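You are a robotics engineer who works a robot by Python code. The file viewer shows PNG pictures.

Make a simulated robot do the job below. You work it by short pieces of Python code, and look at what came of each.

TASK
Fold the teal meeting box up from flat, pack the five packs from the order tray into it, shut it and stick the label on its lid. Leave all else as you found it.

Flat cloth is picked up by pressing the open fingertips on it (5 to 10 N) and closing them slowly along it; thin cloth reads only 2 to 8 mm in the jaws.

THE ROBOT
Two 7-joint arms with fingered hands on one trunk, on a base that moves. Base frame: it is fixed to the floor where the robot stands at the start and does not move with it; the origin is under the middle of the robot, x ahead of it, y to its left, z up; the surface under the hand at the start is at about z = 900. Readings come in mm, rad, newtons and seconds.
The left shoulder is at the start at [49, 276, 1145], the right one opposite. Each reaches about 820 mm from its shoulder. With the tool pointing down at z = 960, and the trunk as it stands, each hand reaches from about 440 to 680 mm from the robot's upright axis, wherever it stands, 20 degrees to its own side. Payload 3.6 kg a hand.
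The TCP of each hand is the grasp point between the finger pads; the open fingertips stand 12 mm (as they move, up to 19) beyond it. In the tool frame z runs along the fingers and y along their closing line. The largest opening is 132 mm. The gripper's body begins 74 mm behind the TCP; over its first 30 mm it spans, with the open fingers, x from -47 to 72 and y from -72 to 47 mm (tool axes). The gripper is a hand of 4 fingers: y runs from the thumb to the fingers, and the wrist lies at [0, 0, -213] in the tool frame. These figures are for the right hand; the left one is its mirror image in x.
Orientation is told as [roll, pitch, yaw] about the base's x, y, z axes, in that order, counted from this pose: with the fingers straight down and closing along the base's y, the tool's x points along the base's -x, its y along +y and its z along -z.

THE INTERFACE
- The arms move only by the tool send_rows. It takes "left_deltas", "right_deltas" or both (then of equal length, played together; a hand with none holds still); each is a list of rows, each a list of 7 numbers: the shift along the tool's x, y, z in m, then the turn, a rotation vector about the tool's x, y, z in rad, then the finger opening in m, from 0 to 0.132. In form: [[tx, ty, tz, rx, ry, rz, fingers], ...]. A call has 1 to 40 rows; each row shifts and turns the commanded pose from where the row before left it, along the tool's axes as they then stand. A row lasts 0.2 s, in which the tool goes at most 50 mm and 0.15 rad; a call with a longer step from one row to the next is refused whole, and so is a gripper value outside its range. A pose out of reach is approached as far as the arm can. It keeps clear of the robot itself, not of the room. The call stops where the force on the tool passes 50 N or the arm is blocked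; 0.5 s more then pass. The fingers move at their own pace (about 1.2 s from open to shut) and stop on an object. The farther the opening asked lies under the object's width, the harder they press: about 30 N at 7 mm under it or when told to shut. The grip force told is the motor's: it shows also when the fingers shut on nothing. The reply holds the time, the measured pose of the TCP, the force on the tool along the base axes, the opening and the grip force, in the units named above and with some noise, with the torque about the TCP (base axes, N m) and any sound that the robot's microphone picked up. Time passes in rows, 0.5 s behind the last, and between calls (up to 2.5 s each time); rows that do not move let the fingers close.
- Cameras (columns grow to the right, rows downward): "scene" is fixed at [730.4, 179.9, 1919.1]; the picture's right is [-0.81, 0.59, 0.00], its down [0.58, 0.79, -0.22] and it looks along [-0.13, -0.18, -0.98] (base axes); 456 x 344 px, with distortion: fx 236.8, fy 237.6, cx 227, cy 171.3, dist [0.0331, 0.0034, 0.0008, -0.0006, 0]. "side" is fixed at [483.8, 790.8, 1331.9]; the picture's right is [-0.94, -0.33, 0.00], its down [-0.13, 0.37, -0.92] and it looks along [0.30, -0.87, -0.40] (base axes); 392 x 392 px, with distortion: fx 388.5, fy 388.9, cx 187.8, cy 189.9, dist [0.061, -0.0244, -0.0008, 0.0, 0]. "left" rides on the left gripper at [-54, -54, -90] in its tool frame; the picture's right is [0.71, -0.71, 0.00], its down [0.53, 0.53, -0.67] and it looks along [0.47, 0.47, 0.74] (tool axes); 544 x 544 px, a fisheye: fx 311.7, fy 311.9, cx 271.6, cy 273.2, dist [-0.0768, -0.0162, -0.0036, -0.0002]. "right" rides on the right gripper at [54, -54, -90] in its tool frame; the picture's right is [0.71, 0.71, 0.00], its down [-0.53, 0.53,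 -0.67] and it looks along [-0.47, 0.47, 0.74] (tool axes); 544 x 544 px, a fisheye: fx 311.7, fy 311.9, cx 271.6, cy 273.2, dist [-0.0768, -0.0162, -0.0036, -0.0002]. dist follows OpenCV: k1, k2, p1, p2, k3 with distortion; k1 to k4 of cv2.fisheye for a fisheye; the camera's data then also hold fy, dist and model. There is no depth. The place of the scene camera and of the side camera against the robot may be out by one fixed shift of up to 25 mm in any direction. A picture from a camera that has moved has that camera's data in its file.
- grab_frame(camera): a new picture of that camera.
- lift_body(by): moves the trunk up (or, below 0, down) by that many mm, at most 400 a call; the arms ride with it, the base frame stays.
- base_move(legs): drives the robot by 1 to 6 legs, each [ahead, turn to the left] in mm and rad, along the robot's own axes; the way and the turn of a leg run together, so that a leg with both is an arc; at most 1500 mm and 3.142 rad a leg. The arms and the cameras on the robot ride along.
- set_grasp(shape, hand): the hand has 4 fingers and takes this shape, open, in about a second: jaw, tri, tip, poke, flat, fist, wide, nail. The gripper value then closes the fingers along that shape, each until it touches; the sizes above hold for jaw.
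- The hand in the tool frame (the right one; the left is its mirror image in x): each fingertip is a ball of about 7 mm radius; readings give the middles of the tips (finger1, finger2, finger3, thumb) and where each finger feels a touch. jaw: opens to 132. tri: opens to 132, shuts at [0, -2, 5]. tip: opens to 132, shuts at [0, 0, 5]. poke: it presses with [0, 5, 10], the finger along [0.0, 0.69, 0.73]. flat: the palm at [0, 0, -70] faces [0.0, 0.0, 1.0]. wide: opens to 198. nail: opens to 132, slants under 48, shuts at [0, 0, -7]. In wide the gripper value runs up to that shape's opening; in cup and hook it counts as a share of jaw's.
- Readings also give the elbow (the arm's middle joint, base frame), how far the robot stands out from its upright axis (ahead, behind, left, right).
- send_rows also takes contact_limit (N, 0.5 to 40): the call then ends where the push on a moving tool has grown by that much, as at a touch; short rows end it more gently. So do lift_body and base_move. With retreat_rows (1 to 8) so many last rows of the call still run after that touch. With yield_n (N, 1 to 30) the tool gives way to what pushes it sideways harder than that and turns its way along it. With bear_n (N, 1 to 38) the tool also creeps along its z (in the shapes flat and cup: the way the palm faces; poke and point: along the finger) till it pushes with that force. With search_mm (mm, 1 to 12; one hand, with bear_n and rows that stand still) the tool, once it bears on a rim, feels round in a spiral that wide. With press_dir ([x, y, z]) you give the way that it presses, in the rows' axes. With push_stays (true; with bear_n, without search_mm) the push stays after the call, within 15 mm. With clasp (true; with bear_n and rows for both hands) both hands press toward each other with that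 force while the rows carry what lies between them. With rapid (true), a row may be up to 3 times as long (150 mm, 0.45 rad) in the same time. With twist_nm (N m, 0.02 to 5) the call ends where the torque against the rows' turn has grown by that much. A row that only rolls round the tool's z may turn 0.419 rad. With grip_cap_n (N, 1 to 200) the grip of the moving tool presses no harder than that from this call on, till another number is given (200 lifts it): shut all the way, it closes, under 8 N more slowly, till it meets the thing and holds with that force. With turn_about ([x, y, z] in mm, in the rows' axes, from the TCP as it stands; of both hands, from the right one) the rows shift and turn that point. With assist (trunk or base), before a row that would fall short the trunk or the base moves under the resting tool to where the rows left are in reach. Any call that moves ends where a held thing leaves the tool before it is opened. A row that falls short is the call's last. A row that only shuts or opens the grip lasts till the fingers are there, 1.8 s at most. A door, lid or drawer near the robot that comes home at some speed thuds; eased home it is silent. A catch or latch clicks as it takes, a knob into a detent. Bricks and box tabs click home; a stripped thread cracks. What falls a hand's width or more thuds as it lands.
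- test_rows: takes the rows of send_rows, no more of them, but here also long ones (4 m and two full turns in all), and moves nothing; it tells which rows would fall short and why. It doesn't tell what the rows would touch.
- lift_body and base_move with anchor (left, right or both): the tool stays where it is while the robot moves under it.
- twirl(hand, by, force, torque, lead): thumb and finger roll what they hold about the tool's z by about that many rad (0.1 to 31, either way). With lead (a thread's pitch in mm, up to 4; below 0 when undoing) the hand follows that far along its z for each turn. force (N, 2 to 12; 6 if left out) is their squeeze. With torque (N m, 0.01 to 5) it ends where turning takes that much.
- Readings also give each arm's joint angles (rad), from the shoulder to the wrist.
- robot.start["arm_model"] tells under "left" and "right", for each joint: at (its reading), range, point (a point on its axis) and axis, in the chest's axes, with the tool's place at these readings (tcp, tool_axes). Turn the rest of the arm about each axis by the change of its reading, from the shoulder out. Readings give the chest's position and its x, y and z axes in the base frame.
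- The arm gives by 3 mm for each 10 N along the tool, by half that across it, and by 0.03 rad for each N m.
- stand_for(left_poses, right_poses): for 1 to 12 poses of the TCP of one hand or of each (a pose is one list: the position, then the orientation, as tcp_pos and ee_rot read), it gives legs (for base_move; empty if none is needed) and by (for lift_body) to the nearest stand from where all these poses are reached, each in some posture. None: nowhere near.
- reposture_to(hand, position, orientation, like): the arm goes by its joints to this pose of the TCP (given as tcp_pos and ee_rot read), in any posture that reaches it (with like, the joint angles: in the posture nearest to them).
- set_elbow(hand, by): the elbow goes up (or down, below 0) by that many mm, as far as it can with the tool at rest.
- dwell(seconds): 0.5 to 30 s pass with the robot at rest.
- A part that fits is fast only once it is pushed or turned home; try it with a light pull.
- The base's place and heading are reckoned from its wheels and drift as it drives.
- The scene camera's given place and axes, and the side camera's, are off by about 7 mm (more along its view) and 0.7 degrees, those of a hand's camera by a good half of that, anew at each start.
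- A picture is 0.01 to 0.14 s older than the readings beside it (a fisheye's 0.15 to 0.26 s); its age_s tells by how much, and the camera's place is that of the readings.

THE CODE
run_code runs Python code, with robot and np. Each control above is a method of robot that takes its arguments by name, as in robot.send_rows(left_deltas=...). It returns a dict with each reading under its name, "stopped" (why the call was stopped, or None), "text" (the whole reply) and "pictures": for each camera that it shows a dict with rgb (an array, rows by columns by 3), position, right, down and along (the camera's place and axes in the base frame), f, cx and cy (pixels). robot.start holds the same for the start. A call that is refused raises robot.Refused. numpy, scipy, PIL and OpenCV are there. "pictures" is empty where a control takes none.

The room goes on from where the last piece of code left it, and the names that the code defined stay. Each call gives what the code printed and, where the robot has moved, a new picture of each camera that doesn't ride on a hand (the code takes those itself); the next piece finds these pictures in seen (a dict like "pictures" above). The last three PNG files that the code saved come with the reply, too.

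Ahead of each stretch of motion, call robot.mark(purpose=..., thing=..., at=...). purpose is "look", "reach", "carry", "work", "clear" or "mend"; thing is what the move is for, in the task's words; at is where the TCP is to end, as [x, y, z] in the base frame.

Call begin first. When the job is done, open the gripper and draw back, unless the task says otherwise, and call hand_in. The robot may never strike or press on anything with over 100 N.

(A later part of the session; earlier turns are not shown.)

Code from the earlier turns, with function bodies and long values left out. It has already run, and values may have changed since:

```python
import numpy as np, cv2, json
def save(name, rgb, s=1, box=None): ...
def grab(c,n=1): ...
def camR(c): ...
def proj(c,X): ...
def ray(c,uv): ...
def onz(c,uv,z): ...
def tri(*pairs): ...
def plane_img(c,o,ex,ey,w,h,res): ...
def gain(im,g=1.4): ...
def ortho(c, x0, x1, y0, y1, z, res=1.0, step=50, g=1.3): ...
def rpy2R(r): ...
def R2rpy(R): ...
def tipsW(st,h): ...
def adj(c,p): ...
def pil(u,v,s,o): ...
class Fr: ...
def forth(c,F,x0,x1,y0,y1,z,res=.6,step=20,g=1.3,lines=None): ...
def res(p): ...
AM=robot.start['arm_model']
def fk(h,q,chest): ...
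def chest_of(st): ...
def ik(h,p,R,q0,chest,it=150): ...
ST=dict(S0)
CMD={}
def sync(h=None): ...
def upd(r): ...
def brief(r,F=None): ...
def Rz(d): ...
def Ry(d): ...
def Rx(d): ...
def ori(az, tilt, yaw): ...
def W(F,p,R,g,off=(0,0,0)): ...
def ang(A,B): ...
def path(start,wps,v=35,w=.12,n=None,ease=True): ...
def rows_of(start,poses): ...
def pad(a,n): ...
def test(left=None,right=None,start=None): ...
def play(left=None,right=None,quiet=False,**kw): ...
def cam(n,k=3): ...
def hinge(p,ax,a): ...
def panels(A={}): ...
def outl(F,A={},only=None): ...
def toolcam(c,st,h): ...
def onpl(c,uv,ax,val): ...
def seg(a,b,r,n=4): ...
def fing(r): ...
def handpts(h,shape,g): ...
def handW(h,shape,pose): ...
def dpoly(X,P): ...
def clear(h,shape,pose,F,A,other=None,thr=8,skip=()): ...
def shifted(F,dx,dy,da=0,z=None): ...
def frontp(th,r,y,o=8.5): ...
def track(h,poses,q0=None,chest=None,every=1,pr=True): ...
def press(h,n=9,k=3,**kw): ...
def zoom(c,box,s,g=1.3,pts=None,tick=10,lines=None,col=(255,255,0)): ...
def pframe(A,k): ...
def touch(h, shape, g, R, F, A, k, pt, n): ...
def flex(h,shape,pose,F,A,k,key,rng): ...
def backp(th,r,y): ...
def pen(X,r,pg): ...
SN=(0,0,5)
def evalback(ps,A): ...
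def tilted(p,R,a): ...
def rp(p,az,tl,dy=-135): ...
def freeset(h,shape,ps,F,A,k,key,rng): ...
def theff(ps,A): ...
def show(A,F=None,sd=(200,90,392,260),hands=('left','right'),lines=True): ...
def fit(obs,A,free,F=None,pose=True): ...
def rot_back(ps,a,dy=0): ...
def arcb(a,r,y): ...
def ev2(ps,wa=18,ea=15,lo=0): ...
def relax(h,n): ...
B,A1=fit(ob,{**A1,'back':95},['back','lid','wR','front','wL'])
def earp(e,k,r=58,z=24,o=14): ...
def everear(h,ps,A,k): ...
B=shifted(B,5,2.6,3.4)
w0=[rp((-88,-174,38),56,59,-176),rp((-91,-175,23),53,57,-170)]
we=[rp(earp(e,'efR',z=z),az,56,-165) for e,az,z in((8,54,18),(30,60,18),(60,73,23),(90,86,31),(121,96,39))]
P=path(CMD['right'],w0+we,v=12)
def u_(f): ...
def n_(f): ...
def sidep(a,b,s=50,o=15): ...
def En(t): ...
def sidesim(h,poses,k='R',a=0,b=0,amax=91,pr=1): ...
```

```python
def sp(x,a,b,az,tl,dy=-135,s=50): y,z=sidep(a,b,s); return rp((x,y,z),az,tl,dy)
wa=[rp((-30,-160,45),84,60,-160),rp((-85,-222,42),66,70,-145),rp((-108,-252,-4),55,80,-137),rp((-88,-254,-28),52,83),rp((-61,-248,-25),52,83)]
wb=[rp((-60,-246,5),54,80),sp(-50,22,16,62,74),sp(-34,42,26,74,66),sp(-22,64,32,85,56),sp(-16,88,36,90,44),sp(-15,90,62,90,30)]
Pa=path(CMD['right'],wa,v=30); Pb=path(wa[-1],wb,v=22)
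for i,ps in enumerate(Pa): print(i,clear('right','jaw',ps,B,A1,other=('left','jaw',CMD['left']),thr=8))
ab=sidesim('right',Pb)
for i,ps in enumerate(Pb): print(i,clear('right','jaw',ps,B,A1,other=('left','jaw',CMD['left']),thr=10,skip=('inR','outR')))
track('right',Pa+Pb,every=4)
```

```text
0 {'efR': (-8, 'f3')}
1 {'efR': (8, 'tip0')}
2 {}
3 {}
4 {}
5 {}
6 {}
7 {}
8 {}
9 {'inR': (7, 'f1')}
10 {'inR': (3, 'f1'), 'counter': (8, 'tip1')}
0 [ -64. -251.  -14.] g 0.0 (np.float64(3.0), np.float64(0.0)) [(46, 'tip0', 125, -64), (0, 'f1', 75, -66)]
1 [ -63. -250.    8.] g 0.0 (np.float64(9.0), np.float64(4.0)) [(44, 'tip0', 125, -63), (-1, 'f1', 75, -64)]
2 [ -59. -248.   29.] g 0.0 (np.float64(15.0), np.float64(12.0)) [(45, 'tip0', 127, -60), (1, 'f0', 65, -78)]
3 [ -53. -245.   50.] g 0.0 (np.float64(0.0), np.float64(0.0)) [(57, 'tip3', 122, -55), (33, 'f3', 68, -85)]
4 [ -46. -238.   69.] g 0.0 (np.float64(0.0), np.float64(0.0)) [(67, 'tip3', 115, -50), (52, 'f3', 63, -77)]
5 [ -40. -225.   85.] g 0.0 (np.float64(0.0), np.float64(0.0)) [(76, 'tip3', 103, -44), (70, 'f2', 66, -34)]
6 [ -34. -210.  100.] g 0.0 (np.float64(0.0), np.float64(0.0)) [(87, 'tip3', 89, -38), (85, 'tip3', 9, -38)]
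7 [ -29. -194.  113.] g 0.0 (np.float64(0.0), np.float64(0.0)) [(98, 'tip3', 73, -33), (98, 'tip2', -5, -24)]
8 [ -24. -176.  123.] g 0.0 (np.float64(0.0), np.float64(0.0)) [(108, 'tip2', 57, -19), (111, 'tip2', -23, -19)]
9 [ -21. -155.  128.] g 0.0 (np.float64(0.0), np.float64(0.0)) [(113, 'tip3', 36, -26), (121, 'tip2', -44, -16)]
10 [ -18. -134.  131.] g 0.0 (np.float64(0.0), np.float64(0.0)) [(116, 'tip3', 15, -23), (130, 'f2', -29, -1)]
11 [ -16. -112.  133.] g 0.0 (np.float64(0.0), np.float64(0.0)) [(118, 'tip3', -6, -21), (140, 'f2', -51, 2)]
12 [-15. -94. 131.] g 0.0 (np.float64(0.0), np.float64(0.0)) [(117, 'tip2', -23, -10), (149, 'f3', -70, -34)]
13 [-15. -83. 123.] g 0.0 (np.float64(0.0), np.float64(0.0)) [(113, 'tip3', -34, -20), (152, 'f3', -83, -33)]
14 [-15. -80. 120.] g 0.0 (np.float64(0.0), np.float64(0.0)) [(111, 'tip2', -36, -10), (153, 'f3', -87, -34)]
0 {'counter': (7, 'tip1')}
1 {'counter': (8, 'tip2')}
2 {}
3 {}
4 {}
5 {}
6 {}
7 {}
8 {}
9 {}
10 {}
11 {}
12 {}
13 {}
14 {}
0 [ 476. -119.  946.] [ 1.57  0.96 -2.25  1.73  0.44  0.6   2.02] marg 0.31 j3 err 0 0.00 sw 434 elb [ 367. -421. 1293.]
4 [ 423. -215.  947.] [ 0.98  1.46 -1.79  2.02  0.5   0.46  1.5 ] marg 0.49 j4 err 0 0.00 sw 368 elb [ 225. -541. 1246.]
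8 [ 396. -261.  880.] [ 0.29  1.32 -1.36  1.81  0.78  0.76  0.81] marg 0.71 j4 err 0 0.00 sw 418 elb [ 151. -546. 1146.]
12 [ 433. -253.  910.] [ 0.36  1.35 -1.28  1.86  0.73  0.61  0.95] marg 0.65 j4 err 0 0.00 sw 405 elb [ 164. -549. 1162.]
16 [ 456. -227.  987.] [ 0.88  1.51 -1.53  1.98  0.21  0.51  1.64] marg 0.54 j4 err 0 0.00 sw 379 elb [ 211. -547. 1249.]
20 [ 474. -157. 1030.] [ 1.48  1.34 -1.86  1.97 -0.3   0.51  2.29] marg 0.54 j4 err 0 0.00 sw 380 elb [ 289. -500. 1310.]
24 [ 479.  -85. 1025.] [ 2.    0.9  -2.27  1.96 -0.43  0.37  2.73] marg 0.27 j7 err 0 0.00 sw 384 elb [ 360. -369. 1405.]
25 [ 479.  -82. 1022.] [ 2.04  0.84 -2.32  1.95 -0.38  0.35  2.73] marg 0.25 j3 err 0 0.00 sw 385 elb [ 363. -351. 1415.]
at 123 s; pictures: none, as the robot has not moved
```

```python
def sidesim(h,poses,k='R',a=0,b=0,amax=91,pr=1):
    for i,ps in enumerate(poses):
        P,l=handW(h,'jaw',ps); X=B.l(P[:,:3]); m=(X[:,2]<220)&(abs(X[:,0])<110); X=X[m]; rr=P[m,3]; l=np.array(l)[m]
        if k=='L': X=X*[1,-1,1]
        best=None
        for aa in np.arange(max(0,a-15),min(amax,a+36)+.1,3.):
            for bb in np.arange(max(0,b-12),min(180,b+40)+.1,4.):
                e=En(aa)+2*En(bb/2)
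                if best and e>best[0]: continue
                H=np.array([-118.,0])+73*u_(aa); H2=H+7*u_(aa+bb/2)
                dm=[]
                for Hh,f,L,w in((np.array([-118.,0]),aa,73,76),(H2,aa+bb,70,71)):
                    s=(X[:,1:]-Hh)@u_(f); t=(X[:,1:]-Hh)@n_(f)
                    ds=np.maximum(0,np.maximum(-s,s-L)); dx=np.maximum(0,abs(X[:,0])-w)
                    d=np.sqrt(ds**2+dx**2+t**2)
                    ins=(ds==0)&(dx==0)&(t<0)&((bb<70)|((L==70)&(s>30)&(bb<130)))
                    d=np.where(ins,-d,d)-rr-1.2; j=d.argmin(); dm.append((d[j],str(l[j]),round(s[j]),round(X[j,0])))
                if min(dm[0][0],dm[1][0])>-1: best=(e,aa,bb,dm)
        if best: _,a,b,dm=best
        if i%pr==0: print(i,B.l(ps[0]).round(),'g',round(ps[2],3),(int(a),int(b)),None if not best else [(round(d[0]),)+d[1:] for d in best[3]])
    return a,b
def claw(x,y,z,g,tl=0,az=90,yaw=-45): return W(B,(x,y,z),ori(az,tl,yaw),g,SN)
def lead(x,a,b,g,tl,s=50):
    y,z=sidep(a,b,s,11); hs=(g*500+7)/np.sqrt(2); t=np.radians(tl)
    return claw(x,y-hs*np.cos(t),z-hs*np.sin(t),g,tl)
wb=[rp((-60,-246,5),54,80),sp(-50,22,16,62,74),sp(-34,42,26,74,66),sp(-22,64,32,85,56),sp(-16,88,36,90,42)]
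wc=[lead(-15,90,62,.03,20),lead(-15,90,90,.085,6),lead(-15,90,118,.105,0),lead(-15,90,148,.08,0),claw(-15,-114,27,.04)]
for w in wc: print(B.l(w[0]).round(),w[2])
Pb=path(wa[-1],wb+wc,v=16)
ab=sidesim('right',Pb)
for i,ps in enumerate(Pb):
    for A in(A1,dict(A1,back=90,front=90)):
        c_=clear('right','jaw',ps,B,A,other=('left','jaw',CMD['left']),thr=8,skip=('inR','outR'))
        if c_: print(i,A['back'],c_)
```

```text
[-15. -92. 112.] 0.03
[-15. -98.  90.] 0.085
[ -15. -105.   68.] 0.105
[ -15. -109.   43.] 0.08
[ -15. -114.   32.] 0.04
0 [ -64. -251.  -17.] g 0.0 (0, 4) [(46, 'tip0', 126, -65), (1, 'f1', 75, -66)]
1 [ -63. -250.   -1.] g 0.0 (6, 4) [(44, 'tip0', 125, -64), (0, 'f1', 74, -65)]
2 [ -62. -249.   14.] g 0.0 (9, 8) [(44, 'tip0', 125, -63), (-1, 'f1', 75, -62)]
3 [ -59. -248.   29.] g 0.0 (15, 12) [(45, 'tip0', 127, -60), (1, 'f0', 65, -78)]
4 [ -54. -246.   44.] g 0.0 (15, 24) [(47, 'tip3', 128, -57), (-1, 'f0', 71, -73)]
5 [ -50. -243.   59.] g 0.0 (21, 24) [(49, 'tip3', 130, -53), (-1, 'tip0', 53, -51)]
6 [ -45. -236.   72.] g 0.0 (24, 32) [(50, 'tip3', 130, -49), (0, 'tip0', 55, -47)]
7 [ -41. -227.   84.] g 0.0 (30, 32) [(49, 'tip3', 129, -45), (0, 'tip0', 55, -43)]
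8 [ -37. -216.   94.] g 0.0 (33, 40) [(50, 'tip3', 127, -40), (1, 'tip0', 57, -39)]
9 [ -32. -205.  105.] g 0.0 (39, 40) [(50, 'tip3', 127, -37), (0, 'tip0', 58, -35)]
10 [ -29. -193.  114.] g 0.0 (24, 52) [(69, 'tip3', 110, -33), (2, 'f2', 76, -25)]
11 [ -25. -180.  121.] g 0.0 (9, 48) [(95, 'tip2', 78, -20), (40, 'f2', 100, -11)]
12 [ -22. -166.  126.] g 0.0 (18, 48) [(91, 'tip2', 81, -17), (32, 'f2', 96, -7)]
13 [ -20. -151.  129.] g 0.0 (24, 48) [(91, 'tip2', 79, -15), (29, 'f2', 98, -3)]
14 [ -18. -135.  131.] g 0.0 (30, 52) [(91, 'f3', 112, -39), (24, 'f2', 96, -1)]
15 [ -17. -120.  132.] g 0.0 (36, 52) [(90, 'f2', 112, 1), (24, 'f2', 94, 2)]
16 [ -16. -106.  133.] g 0.0 (42, 48) [(91, 'f3', 112, -35), (28, 'f3', 99, -37)]
17 [-15. -99. 129.] g 0.005 (27, 72) [(107, 'tip3', 40, -22), (44, 'f3', 109, -36)]
18 [-15. -94. 122.] g 0.015 (12, 72) [(105, 'tip2', 6, -5), (76, 'f3', 108, -39)]
19 [-15. -92. 113.] g 0.027 (9, 72) [(96, 'tip2', 2, -1), (80, 'f3', 102, -44)]
20 [-15. -93. 105.] g 0.047 (9, 76) [(86, 'tip2', 9, 6), (69, 'f2', 104, 19)]
21 [-15. -96.  97.] g 0.071 (0, 84) [(79, 'tip2', 7, 15), (71, 'f2', 113, 25)]
22 [ -15. -100.   84.] g 0.093 (0, 92) [(69, 'tip2', 20, 23), (47, 'tip3', 74, -53)]
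23 [ -15. -104.   69.] g 0.105 (0, 108) [(56, 'tip2', 29, 27), (19, 'f2', 78, 27)]
24 [ -15. -107.   54.] g 0.096 (0, 148) [(41, 'tip2', 28, 24), (2, 'tip2', 62, 24)]
25 [ -15. -110.   40.] g 0.073 (0, 160) [(27, 'tip2', 22, 16), (1, 'tip2', 58, 16)]
26 [ -15. -113.   33.] g 0.049 (0, 168) [(20, 'tip2', 17, 7), (1, 'tip2', 60, 7)]
27 [ -15. -114.   32.] g 0.04 (0, 168) [(19, 'tip2', 15, 4), (-1, 'tip3', 62, -34)]
0 71 {'counter': (8, 'tip1')}
0 90 {'counter': (8, 'tip1')}
1 71 {'counter': (8, 'tip1')}
1 90 {'counter': (8, 'tip1')}
26 71 {'efR': (7, 'f3')}
26 90 {'efR': (7, 'f3')}
27 71 {'efR': (4, 'f3')}
27 90 {'efR': (5, 'f3')}
at 123 s; pictures: none, as the robot has not moved
```

```python
wa=[rp((-26,-160,45),86,59,-161),rp((-85,-222,42),66,70,-145),rp((-108,-248,-4),55,80,-137),rp((-88,-248,-28),52,83),rp((-61,-241,-25),52,83)]
wb=[rp((-60,-239,5),54,80),sp(-50,22,16,62,74,s=42),sp(-34,42,26,74,66,s=42),sp(-22,64,32,85,56,s=42),sp(-16,88,36,90,42,s=42)]
Pa=path(CMD['right'],wa,v=30); Pb=path(wa[-1],wb,v=16)
r=test(right=Pa+Pb)
if 'short' not in r['text'] or 'No row' in r['text'] or 'no row' in r['text']:
    robot.mark(purpose='reach',thing='right side panel of the meeting box',at=[float(x) for x in wa[-1][0]])
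    r=play(right=Pa)
    if not r['stopped']:
        robot.mark(purpose='work',thing='right side panel of the meeting box',at=[float(x) for x in wb[-1][0]])
        r=play(right=Pb)
    A1.update(outR=88,inR=36)
    show(A1,B)
```

```text
TEST 28 every row is in reach
right fingertips at the last pose, as now bent (base frame): [[398.0, -282.0, 1027.0], [405.0, -284.0, 1026.0], [402.0, -290.0, 1022.0], [396.0, -288.0, 1024.0]]
t 125.9 stopped: None
left pos [485.5  42.8 914.9] err [-0.4 -0.6 -0.4] rerr [0.004 0.001 0.005] F [-0.2  3.2 18.1] w 100.2 0.0 q [ 1.32  0.36 -1.4   1.51 -1.78  1.4   2.15] elb [ 413.  319. 1184.]
right pos [ 434.5 -247.   877.2] err [ 2.4  0.6 -0.4] rerr [ 0.002 -0.004  0.009] F [0.  0.  0.1] w 0.1 29.6 q [ 0.6   1.25 -1.69  1.74  1.01  0.86  0.71] elb [ 213. -531. 1151.]
  > left_still pressing with: 18
  > left_touch: [[-60.5, -0.5, 12.3], -, [61.5, -0.8, 11.9], -]
  > right joints allow a turn about the tool's z of: [2.443, -5.236]
t 129.8 stopped: None
left pos [487.5  44.2 915.3] err [1.6 0.8 0. ] rerr [0.004 0.001 0.003] F [ 1.2  1.  16.8] w 99.4 0.0 q [ 1.33  0.36 -1.4   1.51 -1.78  1.4   2.15] elb [ 413.  317. 1186.]
right pos [ 480.8 -114.2 1028.9] err [ 2.2 -1.1  0.3] rerr [ 0.003 -0.003  0.001] F [ 0.5 -1.8 -0.3] w 0.1 30.4 q [ 2.    1.   -2.39  1.96  0.16  0.42  2.05] elb [ 347. -398. 1402.]
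  > left_still pressing with: 18
  > left_touch: [[-60.3, -1.1, 12.7], -, [59.4, -1.0, 12.0], -]
  > right joints allow a turn about the tool's z of: [1.222, -6.109]
at 130 s; pictures: scene, side, a.png, b.png, c.png
```

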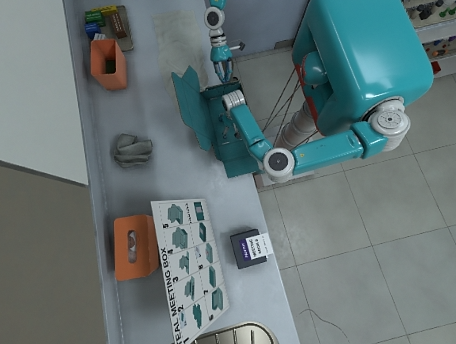

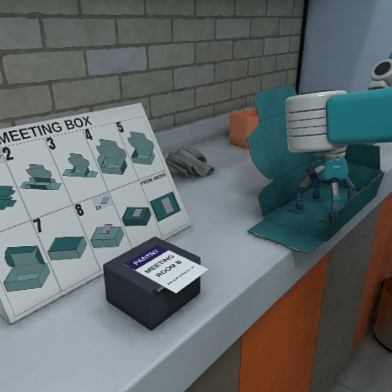

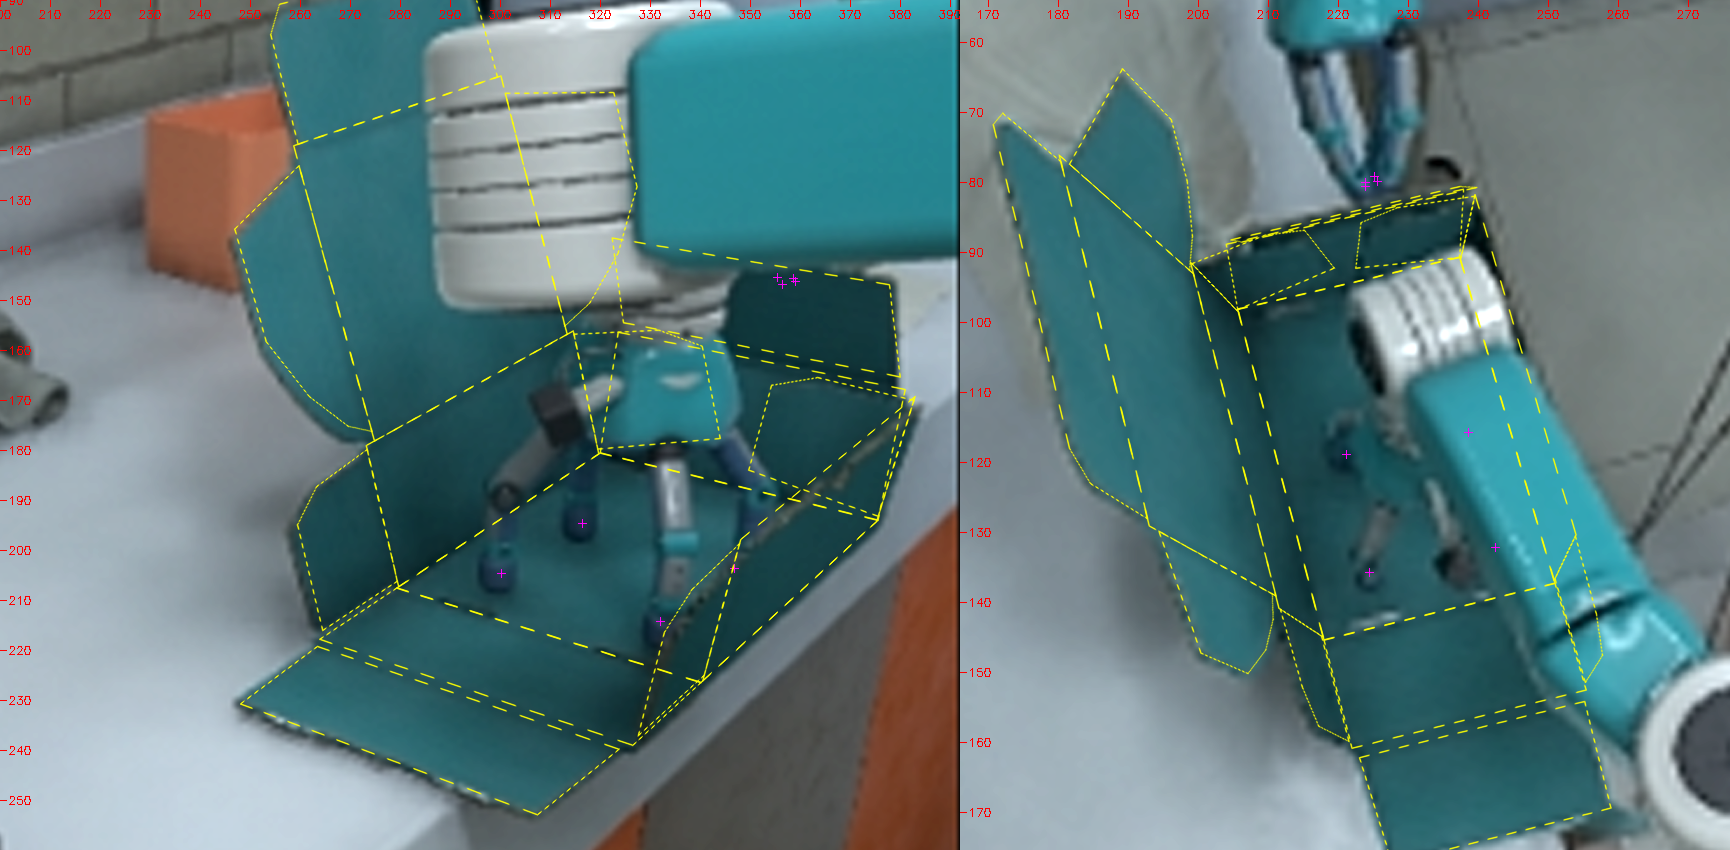

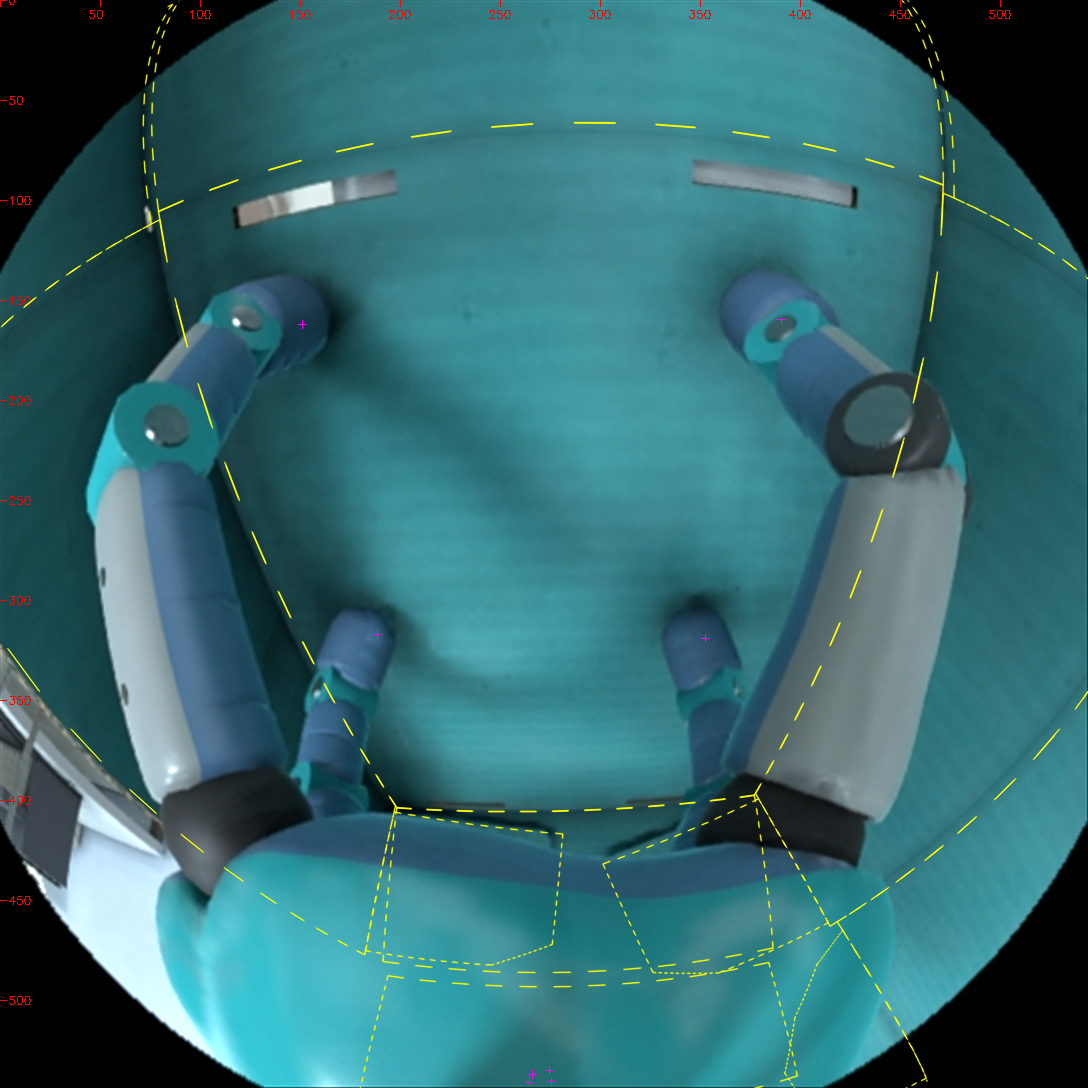

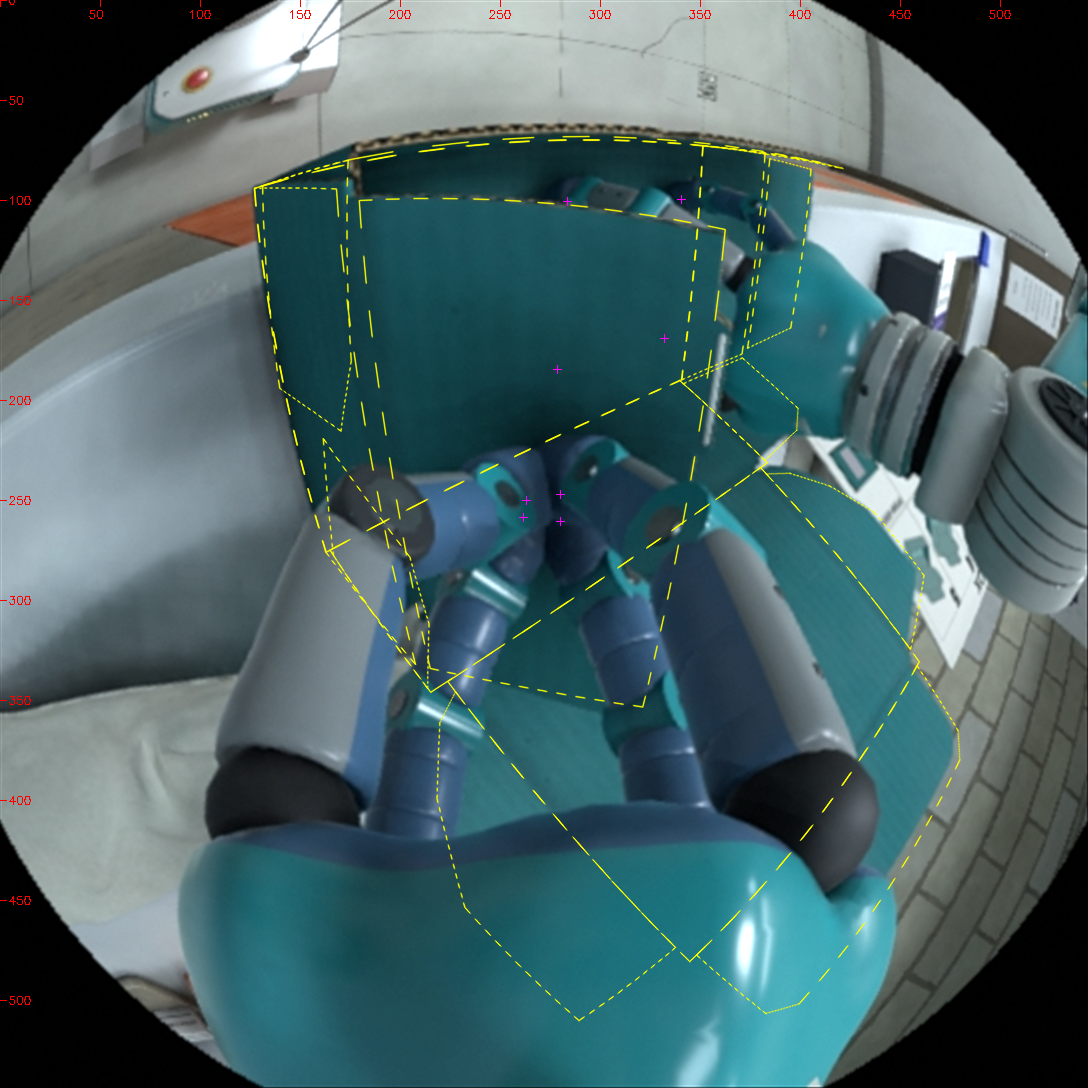

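```python
wc=[lead(-15,90,62,.03,20,s=45),lead(-15,90,90,.085,6,s=48),lead(-15,90,118,.103,0,s=48)]
wd=[lead(-13,90,148,.08,0),claw(-10,-114,27,.04)]
Pc=path(CMD['right'],wc,v=14,w=.11)
r=test(right=Pc+path(wc[-1],wd,v=14))
if 'every row' in r['text']:
    robot.mark(purpose='work',thing='right inner panel of the meeting box',at=[float(x) for x in wc[-1][0]])
    r=play(right=Pc,contact_limit=20)
    A1.update(outR=90,inR=118)
    show(A1,B)
```

```text
TEST 14 right hand would fall short: row 8, 11 (row 8: joint 3, 7 at its end (1 is at the shoulder); short by 6.0 mm and 0.035 rad; another posture of the arm reaches the last pose; with assist the robot looks for a place from which the rows are in reach)
right fingertips at the last pose, as now bent (base frame): [[402.0, -290.0, 928.0], [408.0, -293.0, 927.0], [405.0, -299.0, 927.0], [400.0, -296.0, 930.0]]
at 130 s; pictures: scene, side
```

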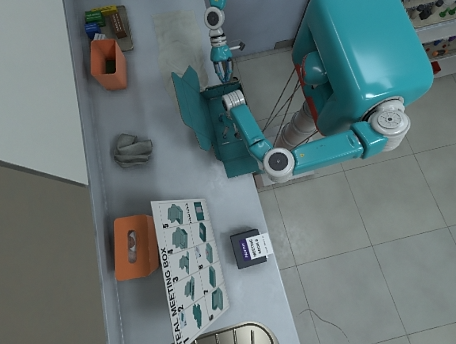

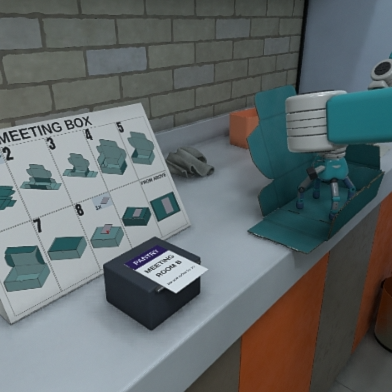

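```python
print(np.array(AM['right']['range']).round(2).tolist())
def lead(x,a,b,g,tl,s=50,yaw=-45):
    y,z=sidep(a,b,s,11); hs=(g*500+7)/np.sqrt(2); t=np.radians(tl)
    return claw(x,y-hs*np.cos(t),z-hs*np.sin(t),g,tl,yaw=yaw)
for yw in(45,):
    wc=[sp(-15,90,50,90,30,dy=-95,s=44),lead(-15,90,70,.012,16,s=42,yaw=38),lead(-15,90,94,.085,5,s=48,yaw=yw),lead(-15,90,118,.103,0,s=48,yaw=yw)]
    wd=[lead(-13,90,148,.08,0,yaw=yw),claw(-10,-114,27,.04,yaw=yw)]
    Pc=path(CMD['right'],wc,v=16,w=.14)
    r=test(right=Pc+path(wc[-1],wd,v=14))
    track('right',Pc+wd,every=4)
# same roll, slight lean kept
for tl in(8,14):
    wc=[lead(-15,90,62,.03,25,s=45),lead(-15,90,90,.085,tl,s=48),lead(-15,90,118,.103,tl,s=48)]
    wd=[lead(-13,90,148,.08,tl),claw(-10,-114,27,.04,tl)]
    Pc=path(CMD['right'],wc,v=14,w=.11)
    r=test(right=Pc+path(wc[-1],wd,v=14))
```

```text
[[-1.15, 2.97], [-0.4, 2.57], [-2.57, 2.57], [0.03, 2.51], [-2.86, 2.86], [-2.01, 2.01], [-3.0, 3.0]]
TEST 22 every row is in reach
right fingertips at the last pose, as now bent (base frame): [[399.0, -296.0, 928.0], [401.0, -290.0, 927.0], [408.0, -292.0, 927.0], [405.0, -298.0, 930.0]]
0 [ 479. -111. 1029.] [ 2.    0.99 -2.38  1.97  0.11  0.4   2.05] marg 0.18 j3 err 0 0.00 sw 382 elb [ 346. -395. 1402.]
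4 [ 479.  -98. 1026.] [ 2.07  0.89 -2.38  1.97 -0.2   0.35  1.94] marg 0.19 j3 err 0 0.00 sw 380 elb [ 354. -362. 1420.]
8 [ 479.  -92. 1020.] [ 2.08  0.82 -2.32  1.94 -0.54  0.43  1.82] marg 0.24 j3 err 0 0.00 sw 389 elb [ 362. -340. 1421.]
12 [ 479.  -94. 1002.] [ 2.08  0.71 -2.28  1.92 -0.93  0.53  1.83] marg 0.29 j3 err 0 0.00 sw 392 elb [ 373. -307. 1420.]
16 [ 480. -108.  971.] [ 1.98  0.64 -2.19  1.86 -1.18  0.74  2.03] marg 0.37 j3 err 0 0.00 sw 406 elb [ 391. -291. 1390.]
18 [ 485. -116.  934.] [ 1.85  0.65 -2.14  1.81 -1.33  0.76  2.07] marg 0.42 j3 err 0 0.00 sw 416 elb [ 403. -306. 1350.]
TEST 14 every row is in reach
right fingertips at the last pose, as now bent (base frame): [[401.0, -290.0, 929.0], [408.0, -292.0, 928.0], [405.0, -299.0, 927.0], [400.0, -296.0, 930.0]]
TEST 14 every row is in reach
right fingertips at the last pose, as now bent (base frame): [[402.0, -290.0, 929.0], [408.0, -292.0, 928.0], [406.0, -299.0, 927.0], [400.0, -296.0, 930.0]]
at 130 s; pictures: scene, side
```

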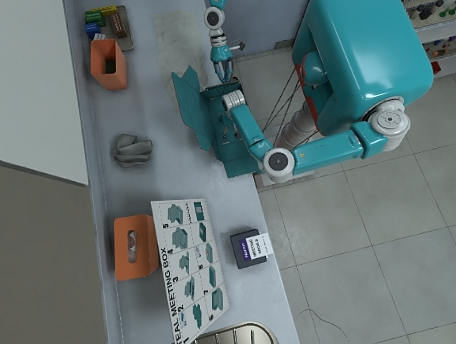

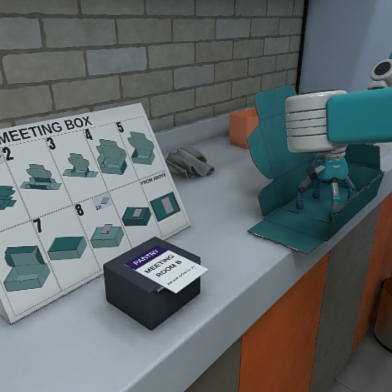

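```python
tl=9
wc=[lead(-15,90,62,.03,25,s=45),lead(-15,90,90,.085,tl+1,s=48),lead(-15,90,118,.103,tl,s=48)]
Pc=path(CMD['right'],wc,v=12,w=.11)
robot.mark(purpose='work',thing='right inner panel of the meeting box',at=[float(x) for x in wc[-1][0]])
r=play(right=Pc,contact_limit=20)
A1.update(outR=90,inR=118)
show(A1,B)
```

```text
t 133.1 stopped: stopped in row 8 (right hand): the force on the tool changed by as much as was asked; the commanded pose now lies on the row's line, as far along as the tool got
left pos [487.   44.5 915.2] err [ 1.1  1.1 -0.1] rerr [0.007 0.003 0.004] F [ 3.   0.8 18.5] w 99.3 0.0 q [ 1.32  0.36 -1.41  1.5  -1.78  1.4   2.15] elb [ 412.  317. 1185.]
right pos [ 482.5 -100.8  989.4] err [ 2.9  7.5 25.1] rerr [ 0.054 -0.021 -0.   ] F [-0.8  1.5  8.8] w 106.8 0.0 q [ 2.22  0.52 -2.55  1.91 -0.29  0.32  2.81] elb [ 370. -245. 1442.]
  > left_still pressing with: 18
  > left_touch: [[-59.1, -1.3, 12.2], -, [59.8, -0.6, 11.5], -]
  > right_touch: [[64.3, -4.4, 12.0], [-4.2, 61.1, 12.5], -, -]
  > right joints allow a turn about the tool's z of: [0.175, -6.283]
  > stopped in row 8 (right hand): the force on the tool changed by as much as was asked; the commanded pose now lies on the row's line, as far along as the tool got
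at 133 s; pictures: scene, side, a.png, b.png, c.png
```

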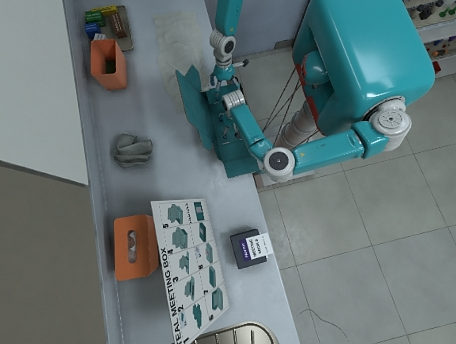

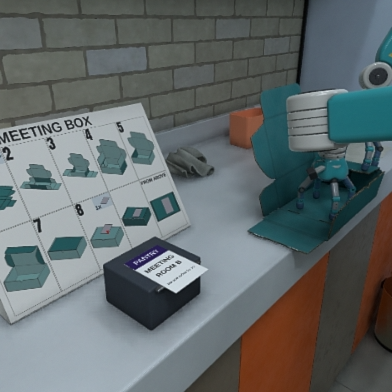

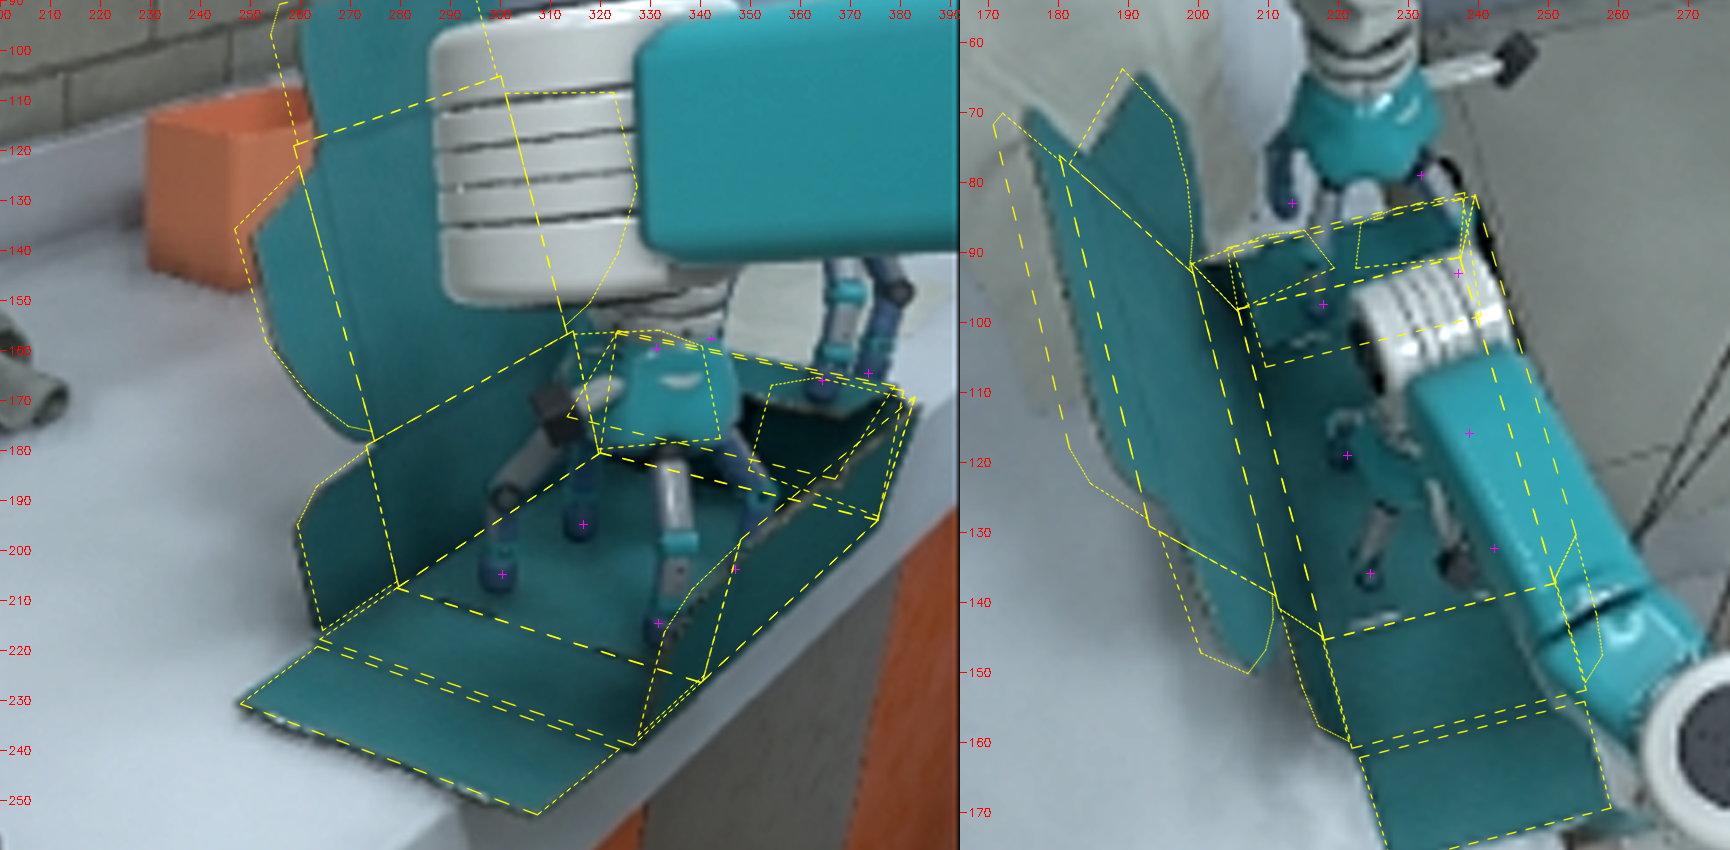

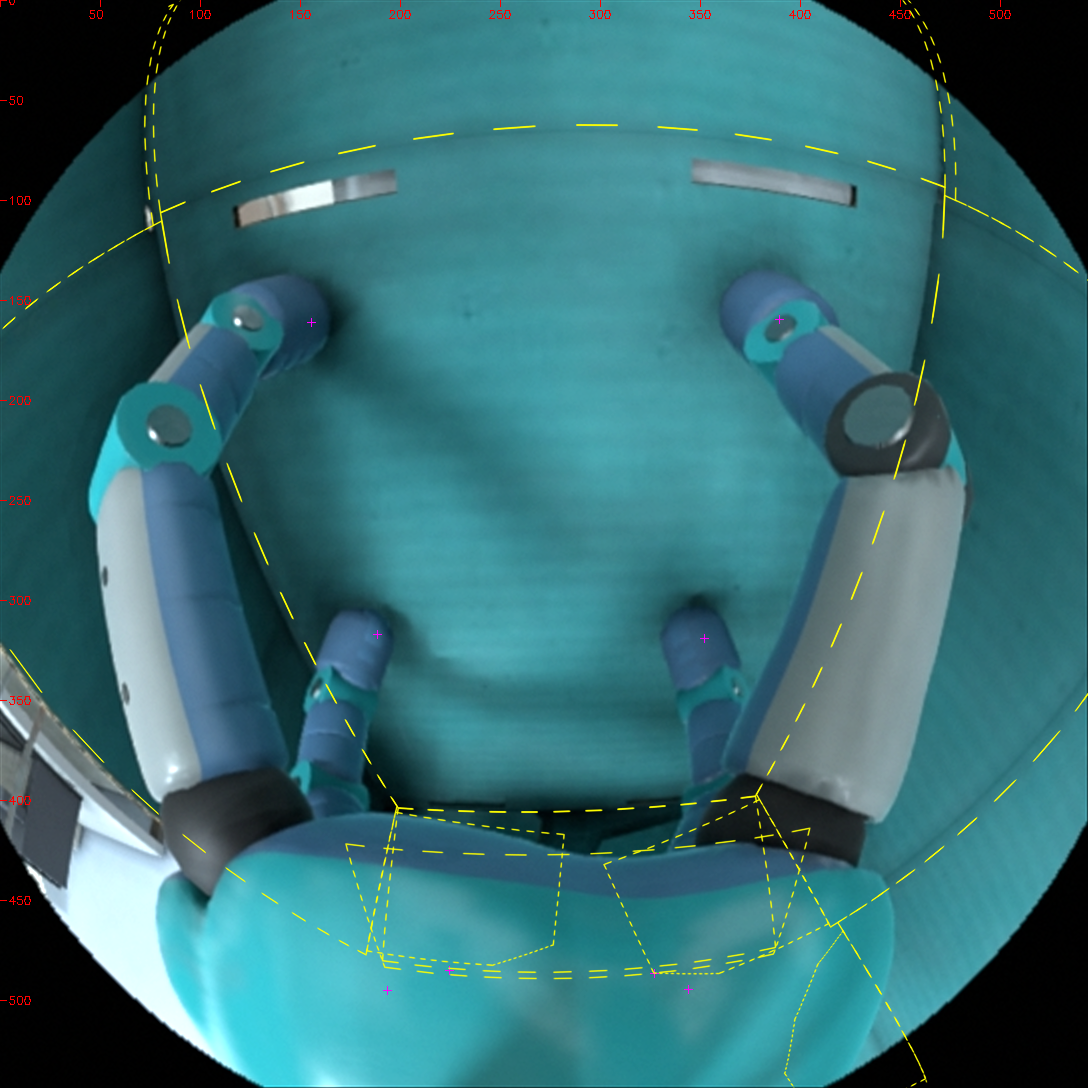

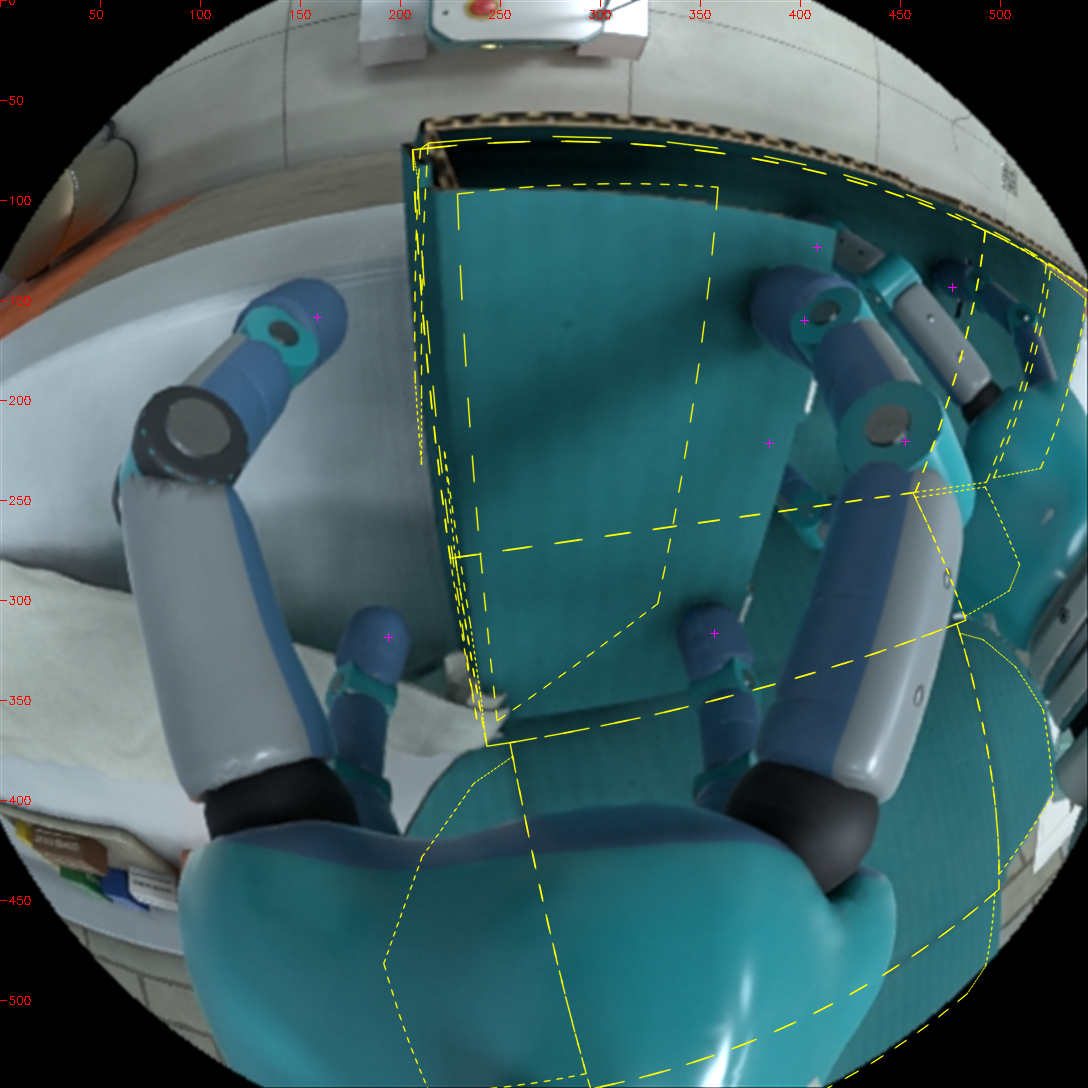

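```python
obs=[('r',838,228,'inR',3),('r',600,194,'inR',(0,3)),('r',750,590,'inR',(2,3)),('r',790,430,'inR',(2,3)),('r',600,708,'inR',(1,2)),('r',408,145,'outR',3),
('r',425,125,'front',0),('r',800,152,'front',(0,3)),('r',960,625,'back',2),('d',252,235,'wL',4),('s',1022,112,'tuck',2),('s',1140,74,'wR',4),('d',237,702,'inL',2),('d',540,815,'inL',3)]
print(panels(A1)['wL'].round().tolist())
A2_=dict(A1,inR=88,back=76)
B2,A2=fit(obs,A2_,['front','outR','inR','back','lid','wR'],pose=False)
c=cam('right',4); save('a.png',zoom(c,(170,270,330,430),7,tick=20))
save('b.png',zoom(c,(170,40,330,200),7,tick=20))
save('c.png',zoom(c,(0,0,544,544),2,lines=outl(B,A2),tick=50))
print(B.l(tipsW(ST,'right')).round(1)); print({k:panels(A2)[k].round().tolist() for k in('inR','ebR','efR')})
```

```text
[[102.0, 108.0, 75.0], [105.0, 126.0, 82.0], [114.0, 150.0, 102.0], [127.0, 171.0, 133.0], [147.0, 171.0, 184.0], [153.0, 108.0, 201.0]]
shift [0. 0. 0.] {'front': 82.7, 'outR': 89.3, 'inR': 87.9, 'back': 66.1, 'lid': 7.9, 'wR': 38.0} C [493.4  -2.  902. ] 0.6
res [[-0.9, 0.7], [-0.5, 0.0], [0.7, 0.0], [-1.0, 0.0], [-0.1, 0.0], [0.6, 5.6], [0.5, 0.4], [0.3, 0.0], [-0.9, -0.4], [-2.0, -2.7], [-0.1, -0.6], [0.4, -2.2], [0.9, 0.4], [-0.8, -0.2]]
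[[ -54.4  -55.4   91.2]
 [  29.5  -56.7   90.1]
 [  30.  -137.    74.1]
 [ -53.  -137.1   71.8]]
{'inR': [[-73.0, -114.0, 78.0], [73.0, -114.0, 78.0], [70.0, -44.0, 82.0], [-70.0, -44.0, 82.0]], 'ebR': [[77.0, -116.0, 3.0], [12.0, -116.0, 32.0], [34.0, -116.0, 80.0], [59.0, -116.0, 82.0], [105.0, -116.0, 66.0]], 'efR': [[-76.0, -116.0, 3.0], [-6.0, -122.0, 12.0], [-13.0, -122.0, 63.0], [-36.0, -120.0, 72.0], [-85.0, -116.0, 69.0]]}
at 133 s; pictures: a.png, b.png, c.png
```

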